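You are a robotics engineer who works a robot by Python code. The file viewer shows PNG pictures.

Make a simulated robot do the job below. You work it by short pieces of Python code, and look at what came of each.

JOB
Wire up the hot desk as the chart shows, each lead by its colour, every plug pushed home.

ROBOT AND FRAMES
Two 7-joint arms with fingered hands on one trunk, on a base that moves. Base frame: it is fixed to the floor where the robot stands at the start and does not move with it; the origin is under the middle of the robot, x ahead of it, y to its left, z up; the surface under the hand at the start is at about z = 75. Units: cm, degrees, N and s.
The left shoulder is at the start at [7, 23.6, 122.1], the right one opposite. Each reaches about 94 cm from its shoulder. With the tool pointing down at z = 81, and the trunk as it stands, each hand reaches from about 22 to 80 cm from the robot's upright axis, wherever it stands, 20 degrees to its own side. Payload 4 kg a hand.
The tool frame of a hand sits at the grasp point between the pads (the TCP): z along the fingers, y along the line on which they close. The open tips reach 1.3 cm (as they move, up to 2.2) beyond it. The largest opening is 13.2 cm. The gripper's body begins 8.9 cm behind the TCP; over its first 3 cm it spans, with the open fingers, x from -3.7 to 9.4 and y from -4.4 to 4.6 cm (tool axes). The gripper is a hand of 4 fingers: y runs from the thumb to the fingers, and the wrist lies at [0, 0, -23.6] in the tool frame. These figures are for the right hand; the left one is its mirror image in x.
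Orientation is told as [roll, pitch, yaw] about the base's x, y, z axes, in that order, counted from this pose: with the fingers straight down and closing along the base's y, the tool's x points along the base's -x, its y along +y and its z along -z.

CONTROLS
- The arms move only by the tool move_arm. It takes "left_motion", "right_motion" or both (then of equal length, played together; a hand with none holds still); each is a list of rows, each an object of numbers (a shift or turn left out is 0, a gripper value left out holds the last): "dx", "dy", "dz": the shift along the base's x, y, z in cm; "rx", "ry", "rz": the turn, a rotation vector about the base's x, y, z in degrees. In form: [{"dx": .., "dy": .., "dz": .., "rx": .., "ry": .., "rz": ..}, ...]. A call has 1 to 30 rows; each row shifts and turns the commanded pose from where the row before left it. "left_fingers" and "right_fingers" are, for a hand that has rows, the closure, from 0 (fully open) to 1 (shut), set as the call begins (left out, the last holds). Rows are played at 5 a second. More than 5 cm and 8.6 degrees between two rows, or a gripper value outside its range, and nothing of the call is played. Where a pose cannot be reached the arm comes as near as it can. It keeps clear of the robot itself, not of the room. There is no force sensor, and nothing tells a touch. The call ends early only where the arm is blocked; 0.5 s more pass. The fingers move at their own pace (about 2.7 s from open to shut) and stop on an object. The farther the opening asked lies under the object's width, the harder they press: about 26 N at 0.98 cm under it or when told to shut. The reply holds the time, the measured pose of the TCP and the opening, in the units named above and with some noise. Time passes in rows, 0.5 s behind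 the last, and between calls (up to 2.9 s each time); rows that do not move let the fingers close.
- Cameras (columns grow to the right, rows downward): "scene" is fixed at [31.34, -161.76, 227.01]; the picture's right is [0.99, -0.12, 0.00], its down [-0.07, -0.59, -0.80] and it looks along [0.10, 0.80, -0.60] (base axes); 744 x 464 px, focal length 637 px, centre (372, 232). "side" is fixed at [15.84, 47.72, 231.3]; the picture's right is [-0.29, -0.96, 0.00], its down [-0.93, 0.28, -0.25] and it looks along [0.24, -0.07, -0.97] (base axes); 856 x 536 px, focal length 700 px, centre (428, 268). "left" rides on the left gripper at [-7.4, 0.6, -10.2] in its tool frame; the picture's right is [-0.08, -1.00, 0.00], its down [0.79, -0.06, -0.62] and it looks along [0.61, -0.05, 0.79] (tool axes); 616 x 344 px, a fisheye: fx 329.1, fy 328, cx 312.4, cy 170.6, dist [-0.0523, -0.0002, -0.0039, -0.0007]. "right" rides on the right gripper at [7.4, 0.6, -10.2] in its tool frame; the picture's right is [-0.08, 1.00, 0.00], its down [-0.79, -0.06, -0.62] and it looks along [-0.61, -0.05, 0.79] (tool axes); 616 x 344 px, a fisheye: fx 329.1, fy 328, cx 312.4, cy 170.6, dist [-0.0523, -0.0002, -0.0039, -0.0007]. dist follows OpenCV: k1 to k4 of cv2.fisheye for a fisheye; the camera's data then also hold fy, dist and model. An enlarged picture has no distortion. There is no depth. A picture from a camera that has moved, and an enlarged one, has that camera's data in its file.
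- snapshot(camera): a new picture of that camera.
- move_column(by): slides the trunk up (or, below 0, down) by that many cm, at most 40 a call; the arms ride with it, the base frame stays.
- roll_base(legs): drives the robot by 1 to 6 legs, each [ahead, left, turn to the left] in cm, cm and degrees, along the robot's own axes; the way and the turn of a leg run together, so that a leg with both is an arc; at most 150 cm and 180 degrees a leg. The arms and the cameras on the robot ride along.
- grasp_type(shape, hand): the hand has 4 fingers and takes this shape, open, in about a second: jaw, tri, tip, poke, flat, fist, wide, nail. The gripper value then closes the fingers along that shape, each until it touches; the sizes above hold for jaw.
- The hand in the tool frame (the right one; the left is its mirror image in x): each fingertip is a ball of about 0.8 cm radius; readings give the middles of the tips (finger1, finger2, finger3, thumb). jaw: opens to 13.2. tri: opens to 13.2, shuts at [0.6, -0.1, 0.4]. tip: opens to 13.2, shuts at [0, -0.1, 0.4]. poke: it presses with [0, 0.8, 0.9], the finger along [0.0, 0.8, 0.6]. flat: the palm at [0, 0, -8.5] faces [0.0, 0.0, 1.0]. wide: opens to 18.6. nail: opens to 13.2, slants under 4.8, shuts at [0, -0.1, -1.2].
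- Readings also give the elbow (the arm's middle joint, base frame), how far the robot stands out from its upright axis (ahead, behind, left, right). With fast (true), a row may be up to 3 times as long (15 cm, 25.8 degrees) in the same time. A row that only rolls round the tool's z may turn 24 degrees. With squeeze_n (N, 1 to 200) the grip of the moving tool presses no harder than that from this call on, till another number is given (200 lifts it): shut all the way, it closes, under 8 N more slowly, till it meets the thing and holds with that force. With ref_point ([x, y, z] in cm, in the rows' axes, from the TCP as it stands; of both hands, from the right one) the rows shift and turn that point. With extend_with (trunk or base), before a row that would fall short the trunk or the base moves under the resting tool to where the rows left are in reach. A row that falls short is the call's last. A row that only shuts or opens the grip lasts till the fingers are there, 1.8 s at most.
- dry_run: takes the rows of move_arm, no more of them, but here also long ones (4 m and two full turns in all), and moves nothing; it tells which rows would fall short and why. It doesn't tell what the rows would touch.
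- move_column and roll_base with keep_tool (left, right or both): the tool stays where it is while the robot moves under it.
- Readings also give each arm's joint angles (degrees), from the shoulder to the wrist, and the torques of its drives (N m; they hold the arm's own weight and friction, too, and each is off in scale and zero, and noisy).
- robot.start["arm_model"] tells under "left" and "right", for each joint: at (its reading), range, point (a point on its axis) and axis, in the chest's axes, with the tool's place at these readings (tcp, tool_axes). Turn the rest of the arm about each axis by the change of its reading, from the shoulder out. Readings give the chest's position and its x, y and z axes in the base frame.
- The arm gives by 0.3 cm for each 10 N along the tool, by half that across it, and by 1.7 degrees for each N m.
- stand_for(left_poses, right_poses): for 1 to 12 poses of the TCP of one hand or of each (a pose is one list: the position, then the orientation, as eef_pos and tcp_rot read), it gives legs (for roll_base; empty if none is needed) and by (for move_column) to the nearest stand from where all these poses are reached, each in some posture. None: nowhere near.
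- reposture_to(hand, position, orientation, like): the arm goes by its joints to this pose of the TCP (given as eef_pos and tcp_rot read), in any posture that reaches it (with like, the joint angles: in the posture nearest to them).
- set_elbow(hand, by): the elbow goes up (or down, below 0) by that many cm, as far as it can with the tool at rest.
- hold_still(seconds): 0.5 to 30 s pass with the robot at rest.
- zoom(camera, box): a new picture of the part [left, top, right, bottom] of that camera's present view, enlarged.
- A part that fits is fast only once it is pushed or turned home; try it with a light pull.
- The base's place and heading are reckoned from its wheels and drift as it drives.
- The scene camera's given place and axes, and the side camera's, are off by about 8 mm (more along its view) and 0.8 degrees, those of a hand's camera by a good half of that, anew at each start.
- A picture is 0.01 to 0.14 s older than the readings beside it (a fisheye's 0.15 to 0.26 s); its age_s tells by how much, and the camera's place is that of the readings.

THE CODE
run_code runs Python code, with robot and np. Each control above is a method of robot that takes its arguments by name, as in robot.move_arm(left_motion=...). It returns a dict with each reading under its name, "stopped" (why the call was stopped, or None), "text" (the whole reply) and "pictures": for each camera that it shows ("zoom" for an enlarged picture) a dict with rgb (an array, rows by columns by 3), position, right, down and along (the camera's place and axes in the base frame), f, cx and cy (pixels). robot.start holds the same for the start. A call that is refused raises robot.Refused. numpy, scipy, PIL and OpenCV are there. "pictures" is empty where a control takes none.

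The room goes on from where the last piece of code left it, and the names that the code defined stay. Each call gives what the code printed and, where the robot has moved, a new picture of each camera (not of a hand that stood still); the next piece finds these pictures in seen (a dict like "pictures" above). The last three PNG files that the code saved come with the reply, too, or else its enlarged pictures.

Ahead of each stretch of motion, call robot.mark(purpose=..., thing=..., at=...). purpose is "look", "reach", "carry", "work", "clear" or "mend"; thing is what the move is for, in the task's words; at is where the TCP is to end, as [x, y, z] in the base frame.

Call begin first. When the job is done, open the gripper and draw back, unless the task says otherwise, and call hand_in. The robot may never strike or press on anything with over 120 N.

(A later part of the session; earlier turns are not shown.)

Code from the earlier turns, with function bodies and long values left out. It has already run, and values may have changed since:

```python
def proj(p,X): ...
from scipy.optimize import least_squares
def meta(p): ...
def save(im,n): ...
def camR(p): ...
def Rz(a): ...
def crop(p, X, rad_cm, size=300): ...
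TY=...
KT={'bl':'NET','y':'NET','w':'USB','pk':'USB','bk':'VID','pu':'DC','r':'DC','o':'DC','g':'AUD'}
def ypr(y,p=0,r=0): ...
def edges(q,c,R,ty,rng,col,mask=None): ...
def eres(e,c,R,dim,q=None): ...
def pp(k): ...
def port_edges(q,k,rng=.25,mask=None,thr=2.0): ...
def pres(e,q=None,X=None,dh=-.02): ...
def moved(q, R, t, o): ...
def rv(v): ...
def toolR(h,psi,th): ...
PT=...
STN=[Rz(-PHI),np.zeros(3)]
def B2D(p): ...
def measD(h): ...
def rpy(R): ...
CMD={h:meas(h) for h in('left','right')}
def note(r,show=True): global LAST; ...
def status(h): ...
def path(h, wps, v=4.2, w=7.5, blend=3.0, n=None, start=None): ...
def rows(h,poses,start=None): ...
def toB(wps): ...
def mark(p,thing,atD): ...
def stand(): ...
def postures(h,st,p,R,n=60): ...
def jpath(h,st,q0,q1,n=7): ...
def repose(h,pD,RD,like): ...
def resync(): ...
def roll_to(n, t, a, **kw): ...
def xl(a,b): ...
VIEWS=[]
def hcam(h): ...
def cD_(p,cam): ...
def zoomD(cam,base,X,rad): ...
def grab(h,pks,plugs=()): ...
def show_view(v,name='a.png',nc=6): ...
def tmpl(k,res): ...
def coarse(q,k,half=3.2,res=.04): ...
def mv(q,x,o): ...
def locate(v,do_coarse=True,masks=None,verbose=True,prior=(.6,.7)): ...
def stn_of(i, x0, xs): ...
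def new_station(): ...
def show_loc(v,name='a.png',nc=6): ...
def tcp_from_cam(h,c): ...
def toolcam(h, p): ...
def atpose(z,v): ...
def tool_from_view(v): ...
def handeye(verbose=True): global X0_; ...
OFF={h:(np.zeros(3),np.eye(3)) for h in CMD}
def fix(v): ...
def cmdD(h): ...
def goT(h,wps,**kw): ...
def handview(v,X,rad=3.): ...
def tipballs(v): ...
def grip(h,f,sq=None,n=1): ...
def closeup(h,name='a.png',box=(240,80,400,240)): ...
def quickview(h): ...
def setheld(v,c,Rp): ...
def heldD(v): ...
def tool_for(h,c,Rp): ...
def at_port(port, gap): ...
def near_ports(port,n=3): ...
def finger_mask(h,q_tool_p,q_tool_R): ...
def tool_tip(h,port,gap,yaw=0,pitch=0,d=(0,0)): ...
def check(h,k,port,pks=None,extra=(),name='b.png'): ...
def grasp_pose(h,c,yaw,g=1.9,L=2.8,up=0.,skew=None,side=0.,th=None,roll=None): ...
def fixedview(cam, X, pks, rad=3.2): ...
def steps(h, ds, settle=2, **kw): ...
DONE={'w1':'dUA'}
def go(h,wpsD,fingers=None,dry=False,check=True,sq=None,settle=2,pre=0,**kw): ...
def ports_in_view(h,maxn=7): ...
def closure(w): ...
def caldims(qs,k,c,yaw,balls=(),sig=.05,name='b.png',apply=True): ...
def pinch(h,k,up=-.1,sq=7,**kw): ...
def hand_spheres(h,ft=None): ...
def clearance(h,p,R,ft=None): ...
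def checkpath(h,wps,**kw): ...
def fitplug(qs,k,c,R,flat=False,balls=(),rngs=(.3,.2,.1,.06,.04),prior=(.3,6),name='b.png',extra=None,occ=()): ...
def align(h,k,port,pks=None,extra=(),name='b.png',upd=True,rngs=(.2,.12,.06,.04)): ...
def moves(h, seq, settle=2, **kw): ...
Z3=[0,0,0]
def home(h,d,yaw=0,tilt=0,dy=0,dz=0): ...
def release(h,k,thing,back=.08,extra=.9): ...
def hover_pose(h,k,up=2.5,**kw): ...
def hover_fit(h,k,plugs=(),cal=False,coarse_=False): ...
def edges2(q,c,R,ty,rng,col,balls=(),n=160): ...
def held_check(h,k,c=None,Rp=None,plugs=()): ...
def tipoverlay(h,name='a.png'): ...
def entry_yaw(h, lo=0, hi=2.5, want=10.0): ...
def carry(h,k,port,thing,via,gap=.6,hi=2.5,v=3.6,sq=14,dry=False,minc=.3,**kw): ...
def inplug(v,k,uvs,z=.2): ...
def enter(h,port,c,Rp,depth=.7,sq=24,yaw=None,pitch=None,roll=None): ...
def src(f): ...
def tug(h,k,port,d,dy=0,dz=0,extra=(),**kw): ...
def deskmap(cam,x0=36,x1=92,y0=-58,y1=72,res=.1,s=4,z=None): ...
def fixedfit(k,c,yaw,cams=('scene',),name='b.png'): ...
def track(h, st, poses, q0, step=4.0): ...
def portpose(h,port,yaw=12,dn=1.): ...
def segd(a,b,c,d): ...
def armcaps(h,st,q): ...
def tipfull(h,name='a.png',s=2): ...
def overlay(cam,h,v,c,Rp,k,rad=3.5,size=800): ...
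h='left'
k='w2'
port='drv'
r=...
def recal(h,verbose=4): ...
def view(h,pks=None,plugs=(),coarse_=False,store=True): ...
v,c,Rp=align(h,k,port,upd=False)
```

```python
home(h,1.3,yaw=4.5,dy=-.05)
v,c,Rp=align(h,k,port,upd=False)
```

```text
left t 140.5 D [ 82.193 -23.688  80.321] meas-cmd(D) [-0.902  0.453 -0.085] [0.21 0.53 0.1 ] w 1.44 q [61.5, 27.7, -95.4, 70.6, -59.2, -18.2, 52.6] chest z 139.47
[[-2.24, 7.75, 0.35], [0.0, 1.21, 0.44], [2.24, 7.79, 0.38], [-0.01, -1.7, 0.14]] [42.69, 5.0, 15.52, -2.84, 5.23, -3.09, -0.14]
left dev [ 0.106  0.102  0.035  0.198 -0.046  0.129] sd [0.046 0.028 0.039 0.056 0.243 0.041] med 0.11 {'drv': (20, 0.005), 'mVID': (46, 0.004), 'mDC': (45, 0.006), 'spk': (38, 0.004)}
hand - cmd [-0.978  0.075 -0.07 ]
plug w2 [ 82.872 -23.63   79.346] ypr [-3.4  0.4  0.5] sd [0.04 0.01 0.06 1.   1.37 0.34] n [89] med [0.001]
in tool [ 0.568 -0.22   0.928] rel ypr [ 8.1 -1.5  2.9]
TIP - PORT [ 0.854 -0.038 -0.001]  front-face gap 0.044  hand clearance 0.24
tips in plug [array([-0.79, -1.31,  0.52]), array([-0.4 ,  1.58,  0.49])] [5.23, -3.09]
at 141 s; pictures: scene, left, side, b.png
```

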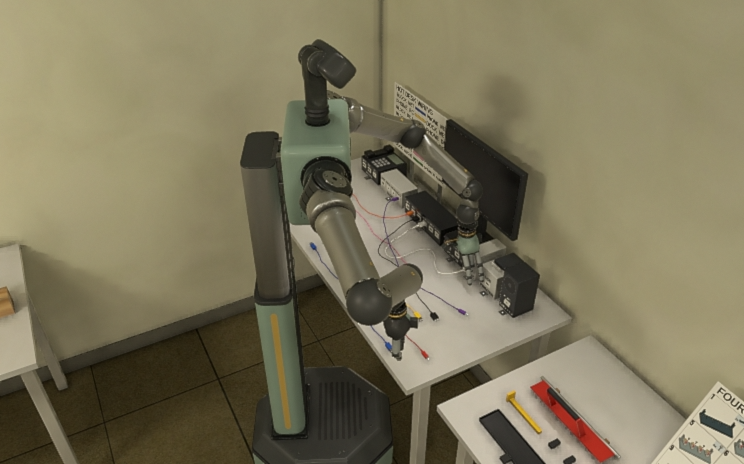

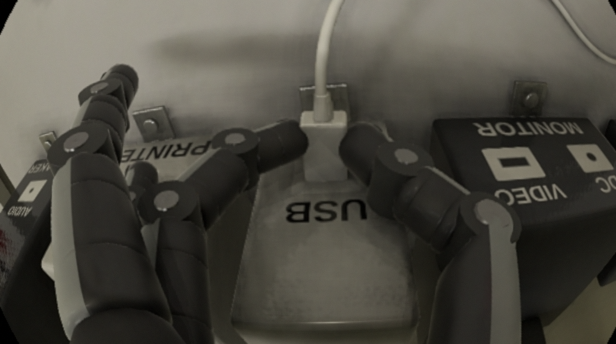

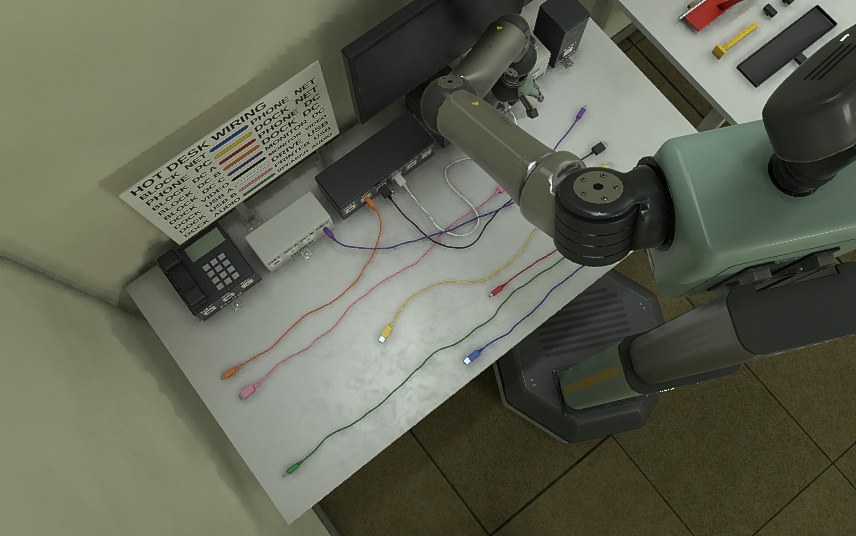

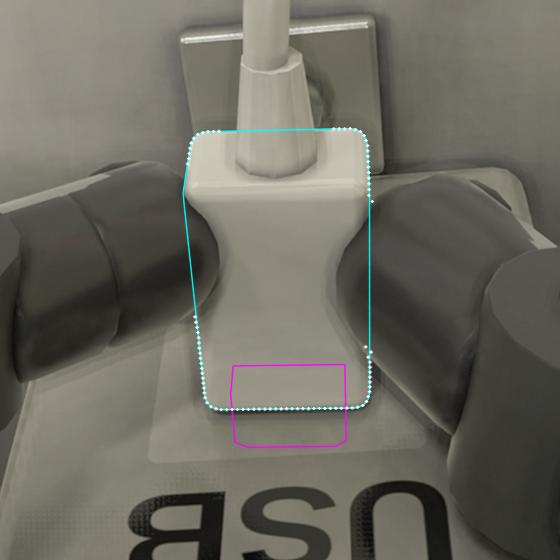

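```python
print(tug(h,k,port,1.25,dy=.03))
a,Pside=deskmap('side',50,90,-45,25,.06); b,Pscene=deskmap('scene',50,90,-45,25,.06); save(np.vstack([a,b]),'a.png')
```

```text
left t 141.6 D [ 82.111 -23.817  80.431] meas-cmd(D) [0.266 0.294 0.025] [ 0.19 -0.07  0.61] w 1.43 q [61.2, 28.5, -95.1, 72.8, -59.1, -20.0, 53.9] chest z 139.55
[[-2.24, 7.75, 0.35], [0.0, 1.21, 0.44], [2.24, 7.79, 0.38], [-0.01, -1.7, 0.14]] [30.17, 0.96, 11.59, 2.19, 1.28, 0.08, -0.16]
left dev [-0.113  0.2    0.164  0.111 -0.006 -0.701] sd [0.044 0.069 0.049 0.197 0.199 0.13 ] med 0.28 {'drv': (9, 0.018), 'mVID': (19, 0.013), 'prn': (10, 0.019), 'mDC': (19, 0.003)}
hand - cmd [-0.108 -0.095  0.025]
plug w2 [ 82.608 -23.769  79.422] ypr [-3.2  1.2  0.9] sd [0.05 0.01 0.06 1.02 1.29 0.37] n [90] med [0.001]
in tool [ 0.669 -0.249  0.96 ] rel ypr [ 8.6 -0.3  3.3]
TIP - PORT [ 0.589 -0.17   0.046]  front-face gap 0.309  hand clearance 0.68
tips in plug [array([-0.92, -1.31,  0.54]), array([-0.5 ,  1.57,  0.49])] [1.28, 0.08]
(np.float64(0.30890180243109455), np.float64(-0.10767837331471242))
at 142 s; pictures: scene, side, c.png, a.png
```

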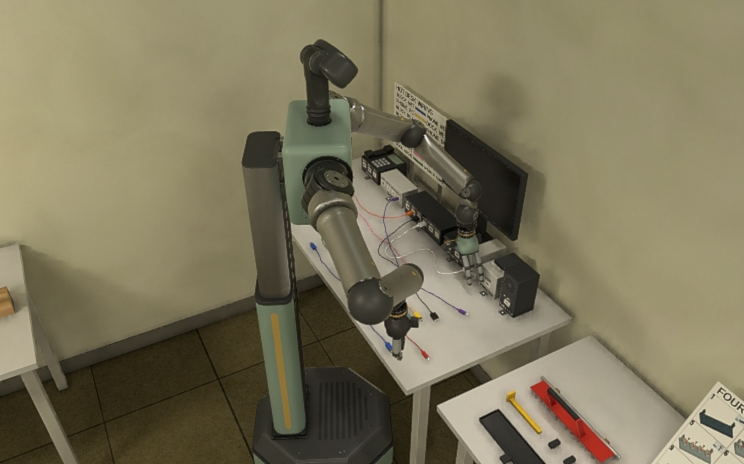

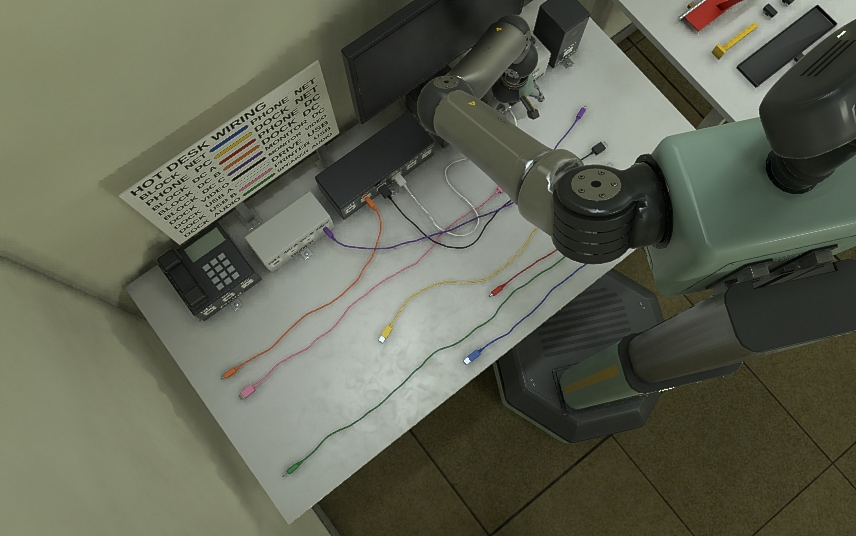

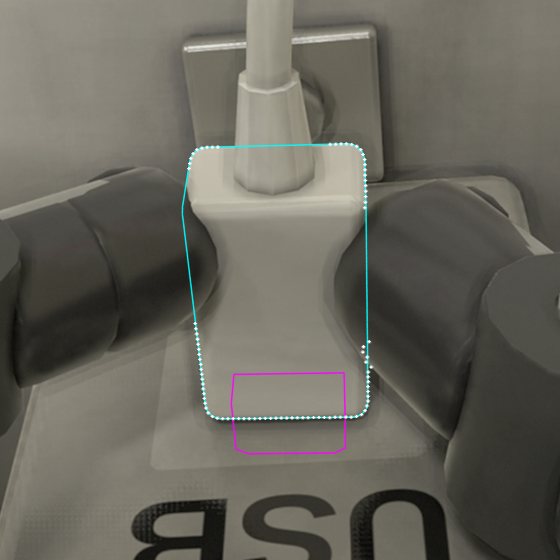

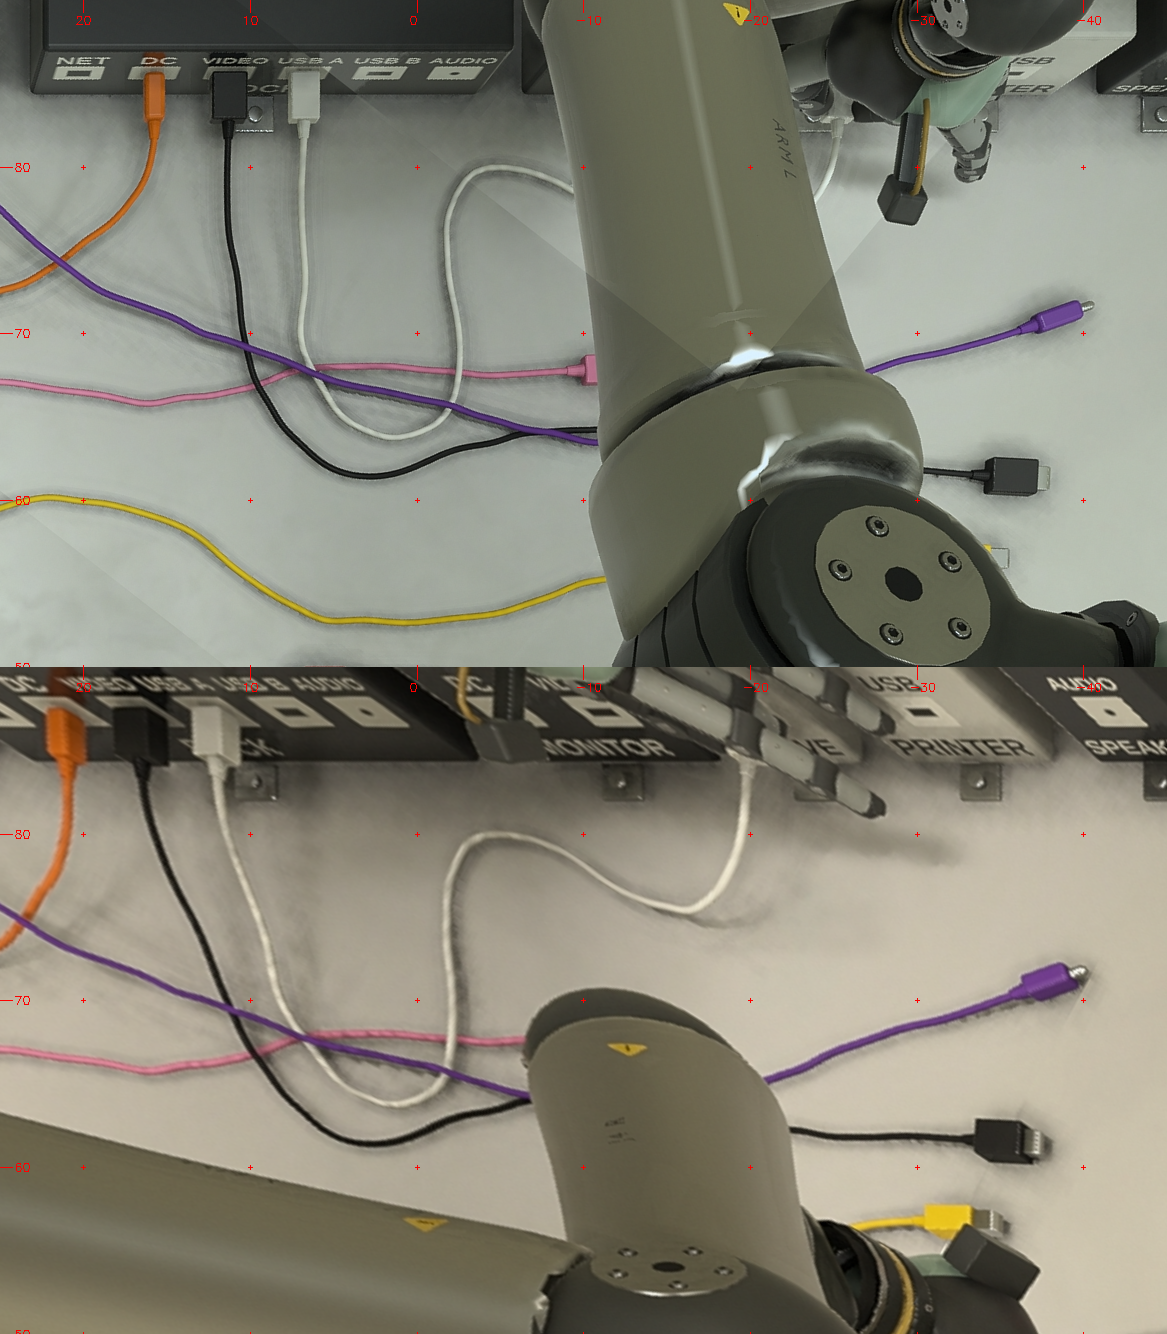

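```python
def locate2(v,x0,prior,do_coarse):
    h=v['h']; Q={k:cD_(z,h) for k,z in v['z'].items()}; q0=cD_(meta(v['base']),h); o=q0['position']; x=np.array(x0,float)
    w0=1/np.r_[[prior[0]]*3,[prior[1]]*3]; use=[k for k in Q if k in PT]
    if do_coarse:
        cs={k:coarse(mv(Q[k],x,o),k) for k in use}; cs={k:c for k,c in cs.items() if c[0]>.72}; x1=x.copy()
        if cs: x=least_squares(lambda x:np.concatenate([(proj(mv(meta(Q[k]),x,o),pp(k))-proj(mv(meta(Q[k]),x1,o),c[1]))/Q[k]['f']*np.linalg.norm(pp(k)-o)/.04 for k,c in cs.items()]+[x*w0]),x,loss='soft_l1').x
    for rg in(.25,.12,.06):
        E=[];B=[]
        for k in Q:
            q=mv(Q[k],x,o)
            if k in PT:
                e=port_edges(crop(q,pp(k),2.3,300),k,rg)
                if len(e['P'])>=8: E.append(e)
            elif k in v['plug']:
                c,y=v['plug'][k]['c'],v['plug'][k]['yaw']; e=edges(crop(q,c,3.,360),c,ypr(y),KT[k[:-1]],rg*1.3,k[:-1]); e['k']=k; B.append(e)
        Rx=rv(x[3:]); px=o+x[:3]
        def f(y):
            R=rv(y[3:])@Rx.T; t=o+y[:3]-px
            r=[pres(e,moved(e['q'],R,t,px))/.04 for e in E]+[eres(e,v['plug'][e['k']]['c'],ypr(v['plug'][e['k']]['yaw']),TY[KT[e['k'][:-1]]],moved(e['q'],R,t,px))/.12 for e in B]
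            return np.concatenate(r+[y*w0*.3])
        s=least_squares(f,x,loss='cauchy',f_scale=.4); x=s.x
    return dict(x=x,s=s,E=E,B=B,o=o,q0=q0,Q=Q,score=float(np.exp(-(s.fun[:-6]/.35)**2).sum()))
XL={'left':np.zeros(6),'right':np.zeros(6)}
def view(h,pks=None,plugs=(),coarse_=False,store=True):
    pks=ports_in_view(h) if pks is None else pks
    v=grab(h,pks,plugs)
    if not v['z']:
        q=cD_(meta(v['base']),h); v['pose']=(q['position'],camR(q)); return v
    pr=(.6,.7) if coarse_ else (.12,.06)
    c=[locate2(v,np.zeros(6),pr,True),locate2(v,np.zeros(6),pr,False)]
    if np.abs(XL[h][:3]).max()>.03: c.append(locate2(v,np.r_[XL[h][:3],0,0,0],pr,False))
    b=max(c,key=lambda a:a['score']); x,s,o=b['x'],b['s'],b['o']; XL[h]=x
    v['pose']=(o+x[:3],rv(x[3:])@camR(b['q0'])); v['info']=s.jac.T@s.jac; v['x']=x; v['o']=o; v['Q']={k:mv(b['Q'][k],x,o) for k in b['Q']}
    print(h,'dev',x,'sd',np.sqrt(np.diag(np.linalg.inv(v['info']))),'med',np.median(abs(s.fun)).round(2),'scores',[round(a['score']) for a in c],{e['k']:len(e['E']) for e in b['E']+b['B']})
    return v
import time; t0=time.time()
v,c,Rp=align(h,k,port,upd=False); print(time.time()-t0)
```

```text
left dev [ 0.12   0.216  0.098  0.116 -0.145 -0.01 ] sd [0.069 0.03  0.059 0.056 0.371 0.042] med 0.1 scores [113, 31] {'drv': 19, 'mVID': 46, 'mDC': 45, 'spk': 41}
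hand - cmd [ 0.16   0.008 -0.024]
plug w2 [ 82.884 -23.661  79.359] ypr [-2.6  0.9  0.9] sd [0.04 0.01 0.06 0.99 1.28 0.36] n [89] med [0.001]
in tool [ 0.676 -0.248  0.976] rel ypr [ 8.6 -0.4  3.3]
TIP - PORT [ 0.868 -0.035 -0.007]  front-face gap 0.031  hand clearance 0.35
tips in plug [array([-0.93, -1.31,  0.56]), array([-0.51,  1.58,  0.51])] [1.28, 0.08]
9.301342725753784
at 142 s; pictures: b.png
```

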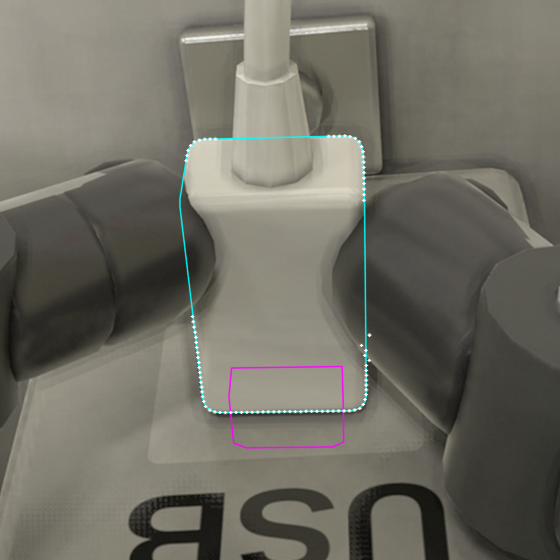

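```python
DONE['w2']='drv'; VIEWS.append(v)
release(h,'w2','white lead',extra=.8); recal(h,verbose=False)
k='pk2'; p,R=cmdD(h); pG,RG=hover_pose(h,k); mark('reach','pink lead: right plug',pG-[0,0,2.6])
wp=[(p+[-.7,0,2.6],R),(np.array([76.,-18,85.5]),toolR(h,-45,5)),(pG+[.5,-.3,3.5],RG),(pG,RG)]
if checkpath(h,wp,blend=1.8)>.15:
    r=goT(h,wp,blend=1.8,fingers=closure(1.7+1.1))
    if r: v=hover_fit(h,k,plugs=['y2','bk2'])
```

```text
opened to 2.59
clearance [ 1.2  1.9  2.9  3.7  4.7  5.7  6.3  6.9  7.2  7.6  8.   8.6  9.4 10.1 10.2 10.3]
left t 147.8 D [ 67.827 -10.811  78.761] meas-cmd(D) [ 0.206  0.21  -0.307] [-0.21  0.02  0.1 ] w 2.78 q [63.1, 48.6, -115.0, 104.7, -43.9, -24.0, -27.0] chest z 139.61
   elbow [ 72.  15. 127.]
left dev [ 0.18   0.012  0.096  0.058 -0.183 -0.013] sd [0.107 0.028 0.064 0.139 0.093 0.169] med 0.13 scores [207, 206, 206] {'mVID': 47, 'drv': 24, 'y2': 101, 'bk2': 104}
hand - cmd [ 0.325  0.016 -0.061]
plug pk2 [ 67.822 -11.255  75.69 ] ypr [-88.2   0.   -0. ] sd [0.   0.01 0.   0.05 0.05 0.25] n [141] med [0.005]
moved by [ 0.021  0.001 -0.001] -0.1
at 148 s; pictures: scene, left, side, b.png
```

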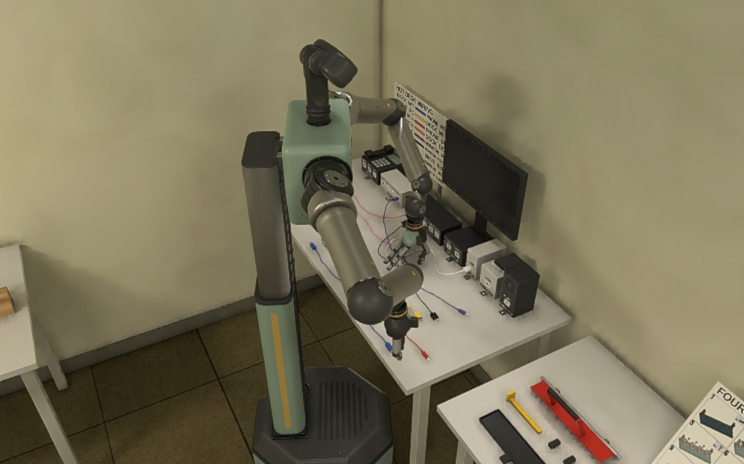

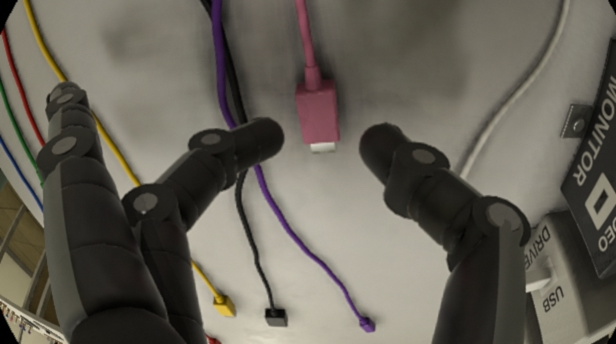

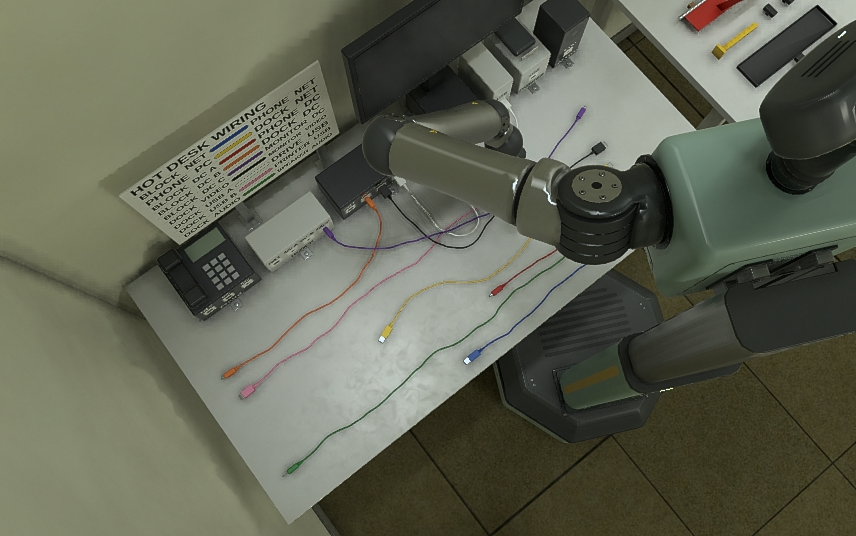

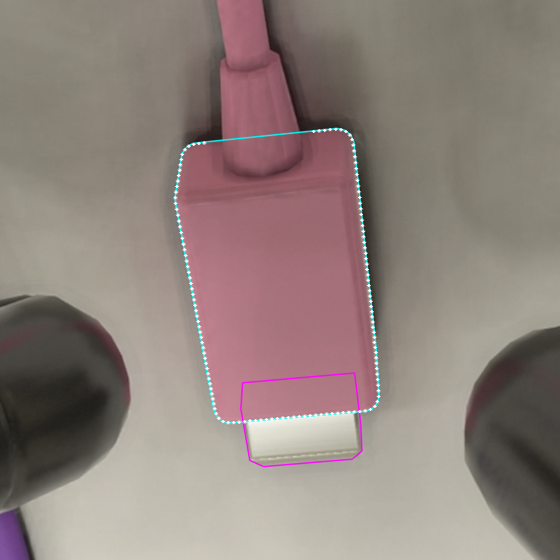

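```python
o=pinch(h,k,up=.05)
if o: v,c,Rp=o
```

```text
left t 148.9 D [ 67.534 -10.879  76.801] meas-cmd(D) [0.216 0.157 0.122] [-0.04 -0.08  0.27] w 2.82 q [60.6, 46.6, -115.4, 101.6, -41.3, -25.2, -28.4] chest z 139.62
   elbow [ 72.  14. 126.]
left t 150.4 D [ 67.668 -10.867  76.751] meas-cmd(D) [0.349 0.17  0.072] [-0.09 -0.37  0.19] w 1.41 q [60.6, 46.6, -115.4, 101.6, -41.1, -25.3, -28.5] chest z 139.61
[[-2.26, 9.23, -0.38], [0.01, 1.32, 0.5], [2.28, 9.42, -0.49], [-0.04, -1.7, 0.27]] [17.0, 4.07, 4.9, 2.36, -0.39, 0.37, 0.05]
[[-2.35, 8.63, 0.0], [0.01, 1.32, 0.5], [2.25, 8.33, 0.18], [-0.04, -1.7, 0.27]] 1.37
left dev [ 0.056 -0.158  0.027 -0.004 -0.003  0.006] sd [0.178 0.2   0.104 0.194 0.197 0.195] med 0.08 scores [21, 21, 12] {'drv': 27}
hand - cmd [ 0.107 -0.189  0.183] tips over desk [1.47, 1.08, 1.69, 1.27]
plug pk2 [ 67.92  -11.336  75.686] ypr [-91.2   0.4  -0.1] sd [0.01 0.03 0.05 1.1  0.86 0.28] n [92] med [0.001]
in tool [ 0.332 -0.181  1.048] rel ypr [8.9 0.3 0.6]
tips in plug [array([-0.6 , -1.42,  0.53]), array([-0.19,  1.57,  0.55])]
at 151 s; pictures: scene, left, side, b.png
```

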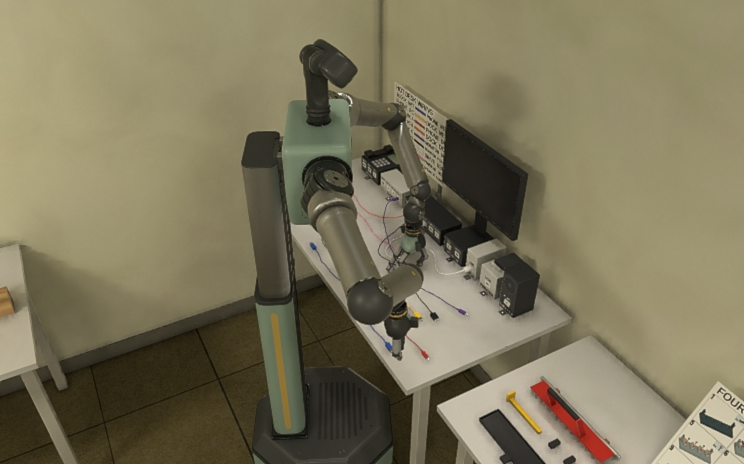

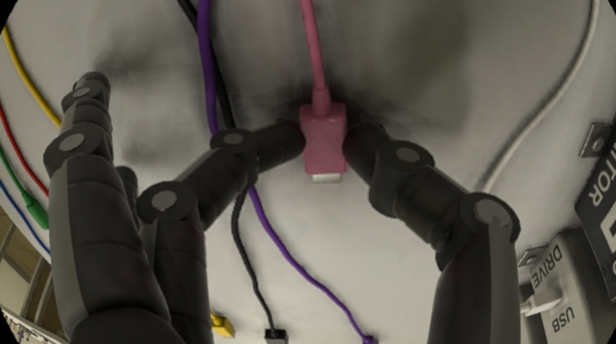

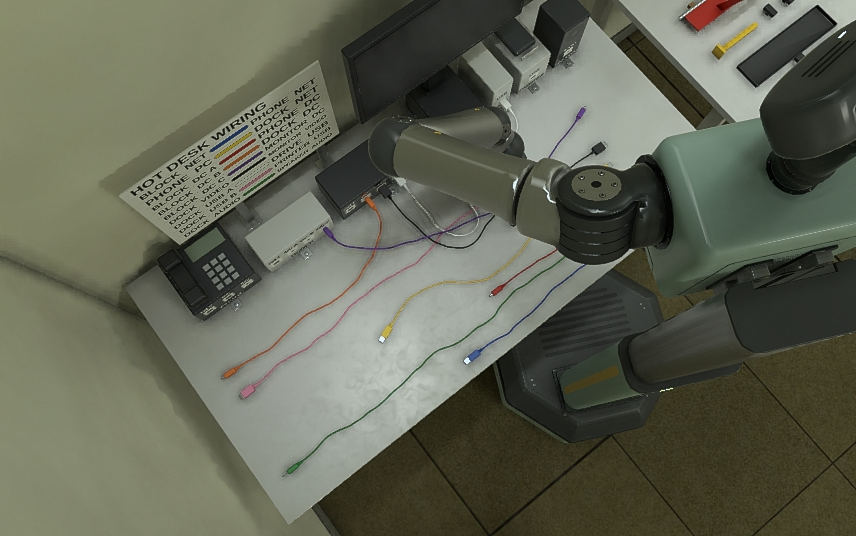

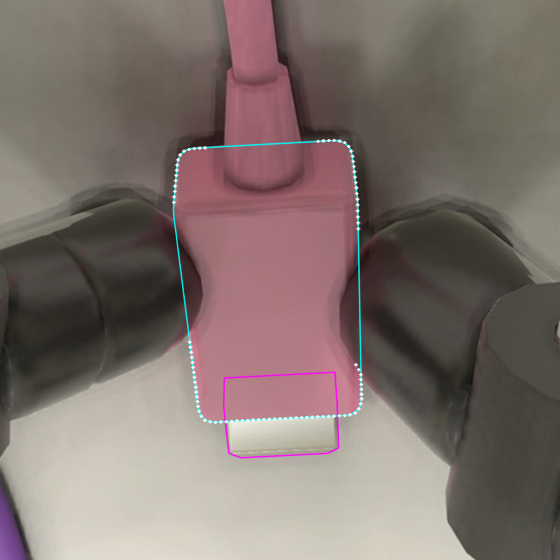

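```python
port='prn'
r=carry(h,k,port,'pink lead: plug to PRINTER USB',via=[(68,-12.3,78.,-91),(69.5,-26,79.6,-78),(73.5,-34.8,80.2,-32),(78.5,-33.8,79.8,-2)])
if r: v,c,Rp=align(h,k,port); VIEWS.append(v)
```

```text
clearance [10.2 10.   9.7  9.4  9.   8.6  8.2  7.9  7.6  7.4  7.2  7.   6.8  6.2  5.6  5.1  4.4  2.5  1.6]
left t 155.2 D [ 80.691 -33.896  80.338] meas-cmd(D) [ 0.133  0.206 -0.163] [-0.01 -0.2  -0.36] w 1.38 q [58.7, 10.8, -86.9, 55.1, -64.6, -27.4, 52.4] chest z 139.45
   elbow [ 70.  -7. 122.]
left dev [-0.016  0.173  0.036 -0.002 -0.009 -0.208] sd [0.047 0.067 0.046 0.159 0.196 0.18 ] med 0.14 scores [47, 47, 47] {'prn': 43, 'spk': 11, 'drv': 20}
hand - cmd [-0.313 -0.237  0.059]
plug pk2 [ 81.108 -33.945  79.416] ypr [-7.2 -2.2  2.4] sd [0.04 0.01 0.05 0.87 1.23 0.3 ] n [91] med [0.001]
in tool [ 0.338 -0.15   1.024] rel ypr [ 3.4 -1.4  2.9]
TIP - PORT [-0.925 -0.513  0.174]  front-face gap 1.818  hand clearance 1.88
tips in plug [array([-0.45, -1.42,  0.58]), array([-0.24,  1.53,  0.48])] [0.35, -0.16]
at 157 s; pictures: scene, left, side, b.png
```

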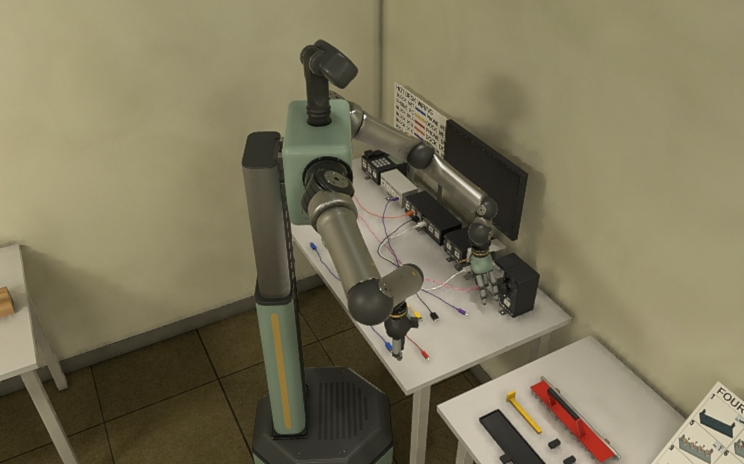

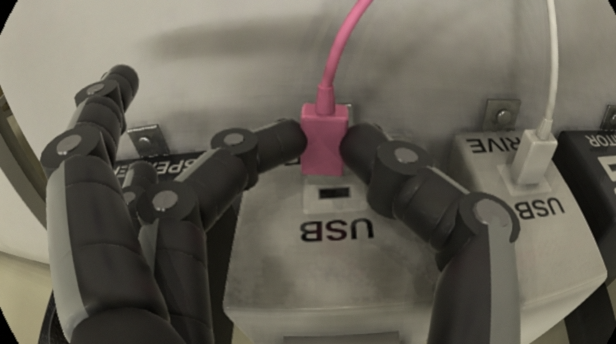

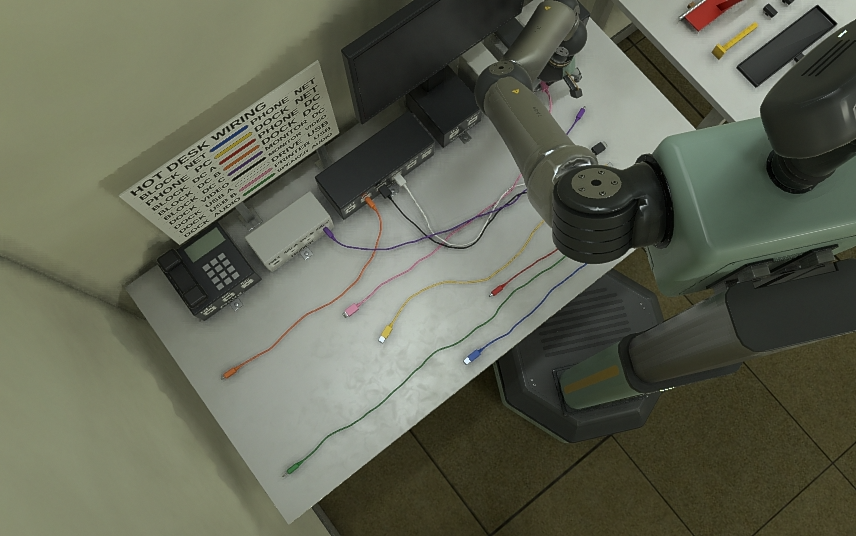

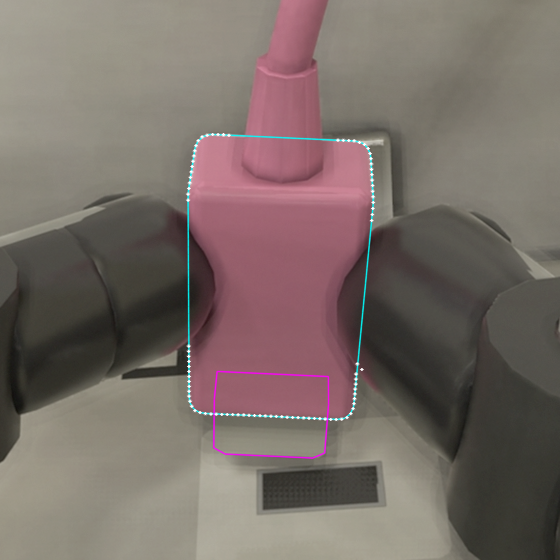

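```python
mark('work','pink lead: push the plug into PRINTER USB',cmdD(h)[0]+[1.8,.3,0])
enter(h,port,c,Rp,yaw=-3.5,pitch=0,roll=0)
v,c,Rp=align(h,k,port,upd=False)
```

```text
left t 158.8 D [ 81.994 -33.662  80.159] meas-cmd(D) [-0.219  0.064 -0.274] [ 0.29 -0.05 -0.06] w 1.37 q [59.1, 11.2, -86.3, 51.2, -63.3, -22.5, 52.1] chest z 139.59
left dev [ 0.19   0.126 -0.068  0.022 -0.018  0.009] sd [0.049 0.054 0.047 0.171 0.209 0.161] med 0.2 scores [35, 35, 31] {'prn': 36, 'drv': 20}
hand - cmd [-0.33  -0.008 -0.074]
plug pk2 [ 82.332 -33.591  79.308] ypr [-4.  -0.6  0.3] sd [0.03 0.01 0.05 0.87 1.33 0.29] n [88] med [0.001]
in tool [ 0.292 -0.131  0.968] rel ypr [ 2.4 -2.3  3. ]
TIP - PORT [ 0.312 -0.033  0.005]  front-face gap 0.586  hand clearance 0.03
tips in plug [array([-0.33, -1.25,  0.57]), array([-0.2 ,  1.54,  0.42])] [2.27, -1.09]
at 159 s; pictures: scene, left, side, b.png
```

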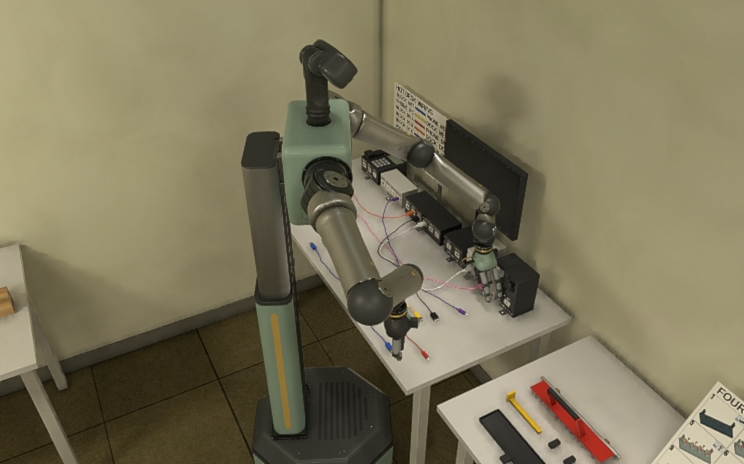

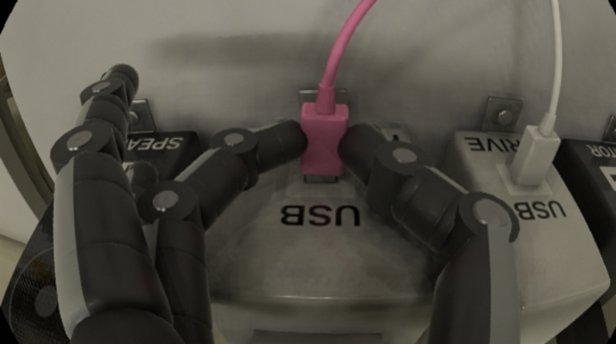

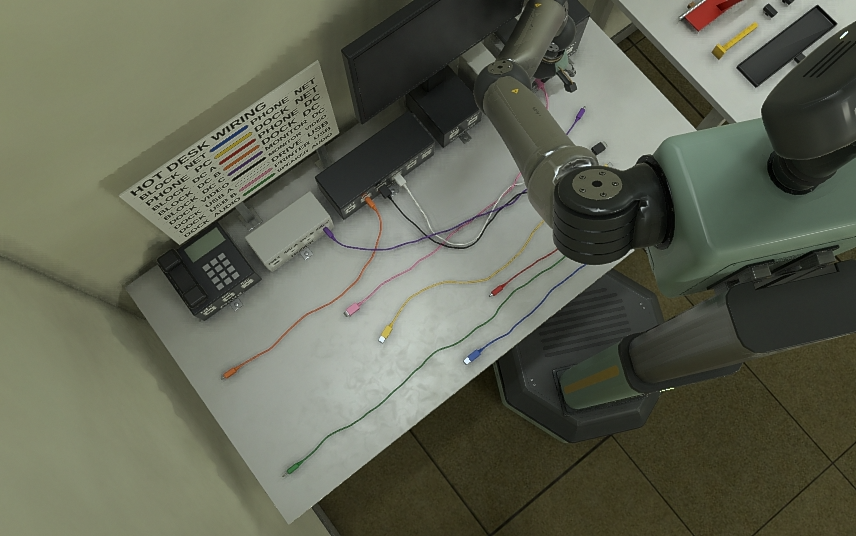

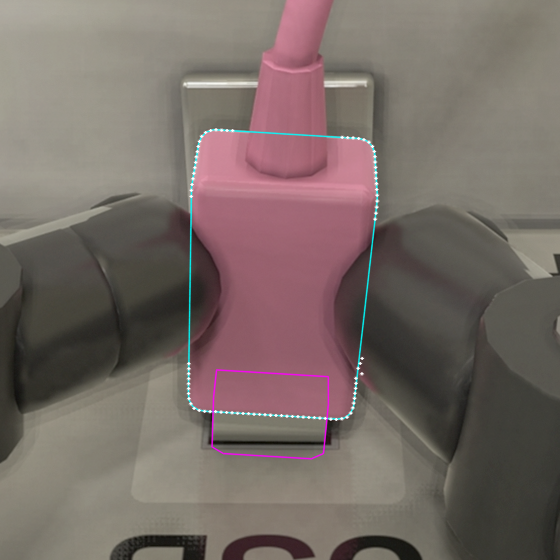

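```python
def swing_need(h,v,gap,want=.2):
    p,R=tool_from_view(v); o=np.array([0,-.2,.45]); s=1 if h=='right' else -1; out=[]
    for yw in np.arange(0,12.1,.5):
        R2=Rz(s*yw)@R; out.append((yw,clearance(h,p+R@o-R2@o+[gap+.12,0,0],R2)))
    b=max(c for _,c in out); y=[a for a,c in out if c>=min(want,b-.02)][0]; print('swing',y,'clearance',dict(out)[y].round(2),'best',b.round(2)); return float(y)
yw=swing_need(h,v,.586,.15)
home(h,1.3,yaw=yw,dy=-.2)
v,c,Rp=align(h,k,port,upd=False)
```

```text
swing 5.5 clearance -0.04 best -0.04
left t 160.3 D [ 82.504 -33.592  80.319] meas-cmd(D) [-0.992  0.329 -0.114] [0.34 0.22 0.43] w 1.4 q [60.1, 10.1, -87.7, 48.1, -62.7, -19.8, 45.8] chest z 139.6
[[-2.3, 7.81, 0.44], [0.04, 1.16, 0.45], [2.24, 7.8, 0.28], [0.05, -1.64, 0.27]] [47.17, 4.08, 11.97, -1.19, 7.58, -2.88, -0.41]
left dev [ 0.123  0.105  0.017  0.105 -0.003 -0.046] sd [0.052 0.109 0.052 0.336 0.195 0.279] med 0.07 scores [19, 19, 32] {'prn': 17, 'drv': 20}
hand - cmd [-1.017  0.258 -0.037]
plug pk2 [ 82.847 -33.521  79.336] ypr [-6.6  1.   0.3] sd [0.03 0.01 0.05 0.86 1.23 0.28] n [88] med [0.001]
in tool [ 0.205 -0.142  0.97 ] rel ypr [ 5.1 -0.9  2.7]
TIP - PORT [ 0.817 -0.067 -0.032]  front-face gap 0.077  hand clearance 0.06
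tips in plug [array([-0.32, -1.25,  0.57]), array([-0.06,  1.53,  0.43])] [7.58, -2.88]
at 160 s; pictures: scene, left, side, b.png
```

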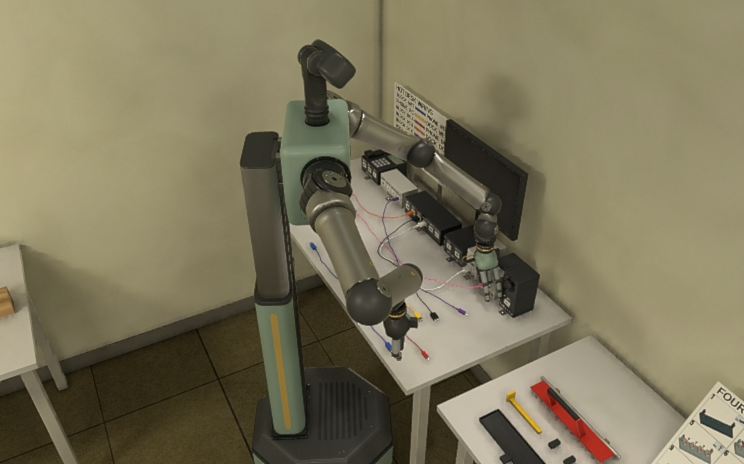

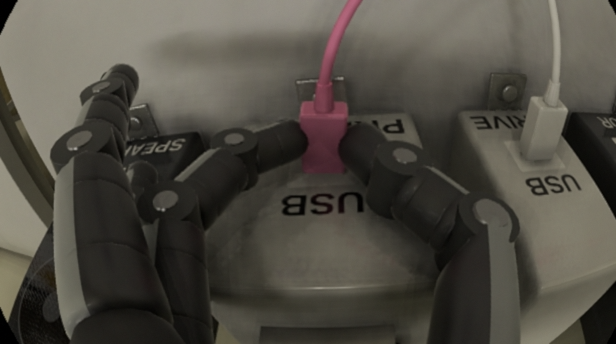

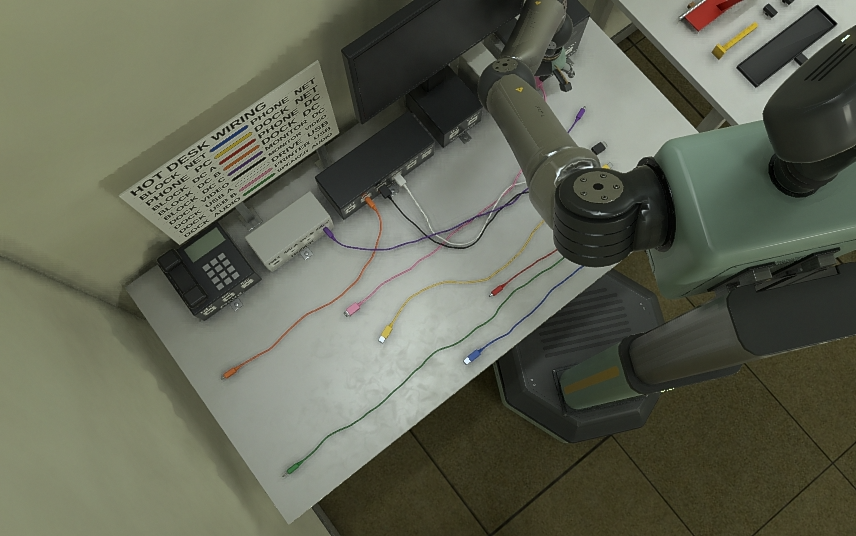

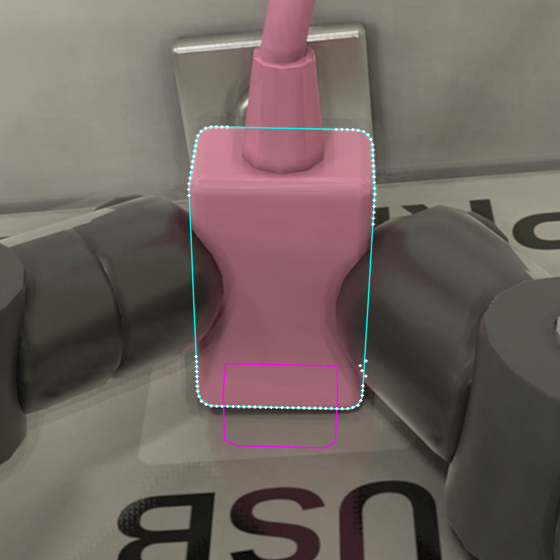

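```python
moves(h,[([.05,-.2,0],[0,0,.5]),([.08,-.2,0],Z3)])
v,c,Rp=align(h,k,port,upd=False)
```

```text
left t 161.2 D [ 82.746 -33.632  80.26 ] meas-cmd(D) [-0.882  0.689 -0.174] [0.22 0.15 0.13] w 1.41 q [60.0, 9.8, -87.6, 47.4, -62.5, -19.7, 45.8] chest z 139.52
[[-2.3, 7.81, 0.44], [0.04, 1.16, 0.45], [2.21, 7.81, 0.4], [0.05, -1.64, 0.27]] [50.45, 2.42, 14.0, -1.42, 10.56, -2.79, -0.5]
left dev [ 0.18   0.135  0.069  0.002 -0.007 -0.015] sd [0.048 0.057 0.045 0.16  0.198 0.155] med 0.08 scores [21, 21, 30] {'prn': 18, 'drv': 21}
hand - cmd [-1.106  0.573 -0.076]
plug pk2 [ 82.885 -33.584  79.302] ypr [-4.3  0.3  0.3] sd [0.03 0.01 0.06 0.85 1.32 0.29] n [87] med [0.001]
in tool [ 0.196 -0.165  0.964] rel ypr [ 6.9 -1.6  3. ]
TIP - PORT [ 0.865 -0.038 -0.038]  front-face gap 0.033  hand clearance -0.03
tips in plug [array([-0.34, -1.26,  0.57]), array([0.  , 1.51, 0.42])] [10.56, -2.79]
at 161 s; pictures: scene, side, b.png
```

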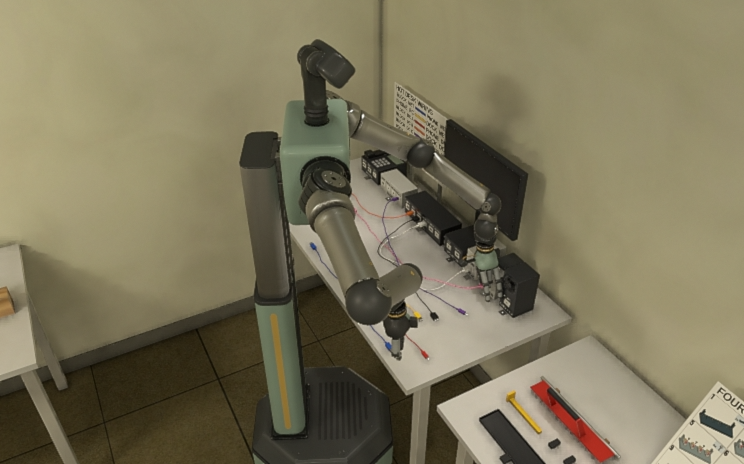

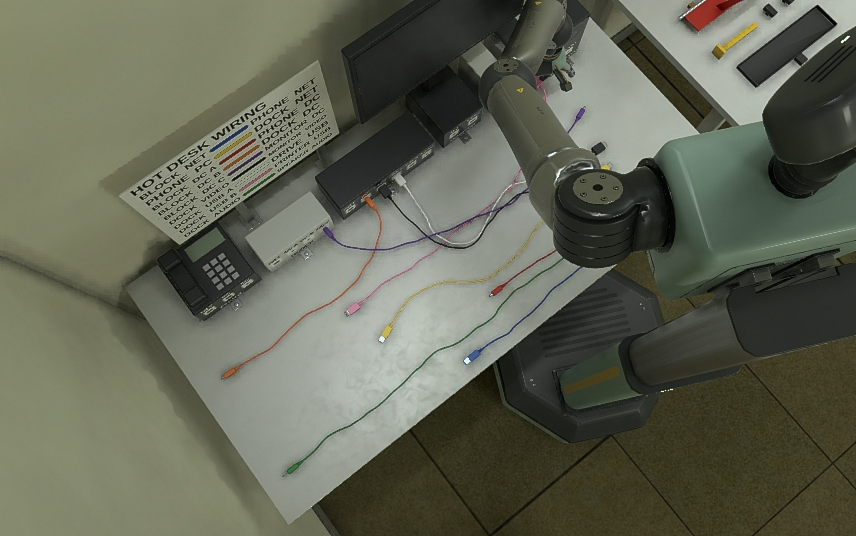

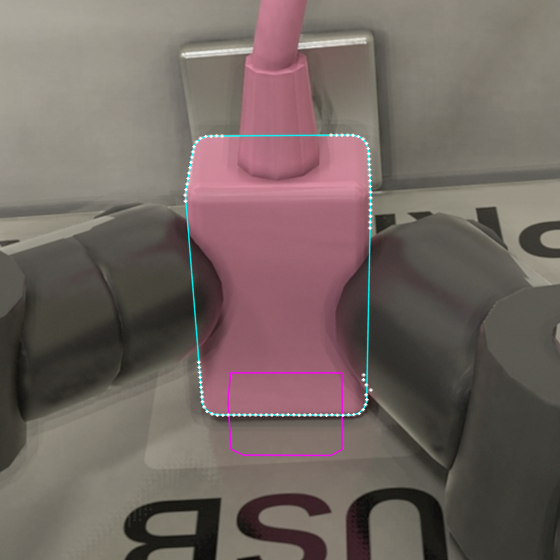

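```python
print(tug(h,k,port,1.4,dy=.42))
a,Pside=deskmap('side',48,90,-48,42,.07); b,Pscene=deskmap('scene',48,90,-48,42,.07); save(np.vstack([a,b]),'a.png')
```

```text
left t 162.3 D [ 82.513 -33.735  80.299] meas-cmd(D) [ 0.285  0.166 -0.134] [ 0.15 -0.25  0.23] w 1.41 q [59.6, 11.3, -87.2, 51.0, -62.7, -21.4, 47.4] chest z 139.6
[[-2.3, 7.81, 0.44], [0.04, 1.16, 0.45], [2.21, 7.81, 0.4], [0.05, -1.64, 0.27]] [32.77, -1.86, 9.07, 1.79, 1.2, 0.14, -0.26]
left dev [ 0.17   0.088  0.06  -0.11  -0.007  0.054] sd [0.056 0.131 0.055 0.384 0.198 0.341] med 0.1 scores [22, 22, 30] {'prn': 16, 'drv': 22}
hand - cmd [ 0.178  0.148 -0.077]
plug pk2 [ 82.892 -33.609  79.281] ypr [-4.  -0.3  0.4] sd [0.04 0.01 0.06 0.89 1.42 0.3 ] n [87] med [0.001]
in tool [ 0.314 -0.17   0.993] rel ypr [ 7.  -1.9  3.2]
TIP - PORT [ 0.873 -0.052 -0.035]  front-face gap 0.025  hand clearance 0.07
tips in plug [array([-0.46, -1.25,  0.6 ]), array([-0.11,  1.52,  0.44])] [1.2, 0.14]
(np.float64(0.02514491830847021), np.float64(0.17763793479080903))
at 162 s; pictures: scene, side, c.png, a.png
```

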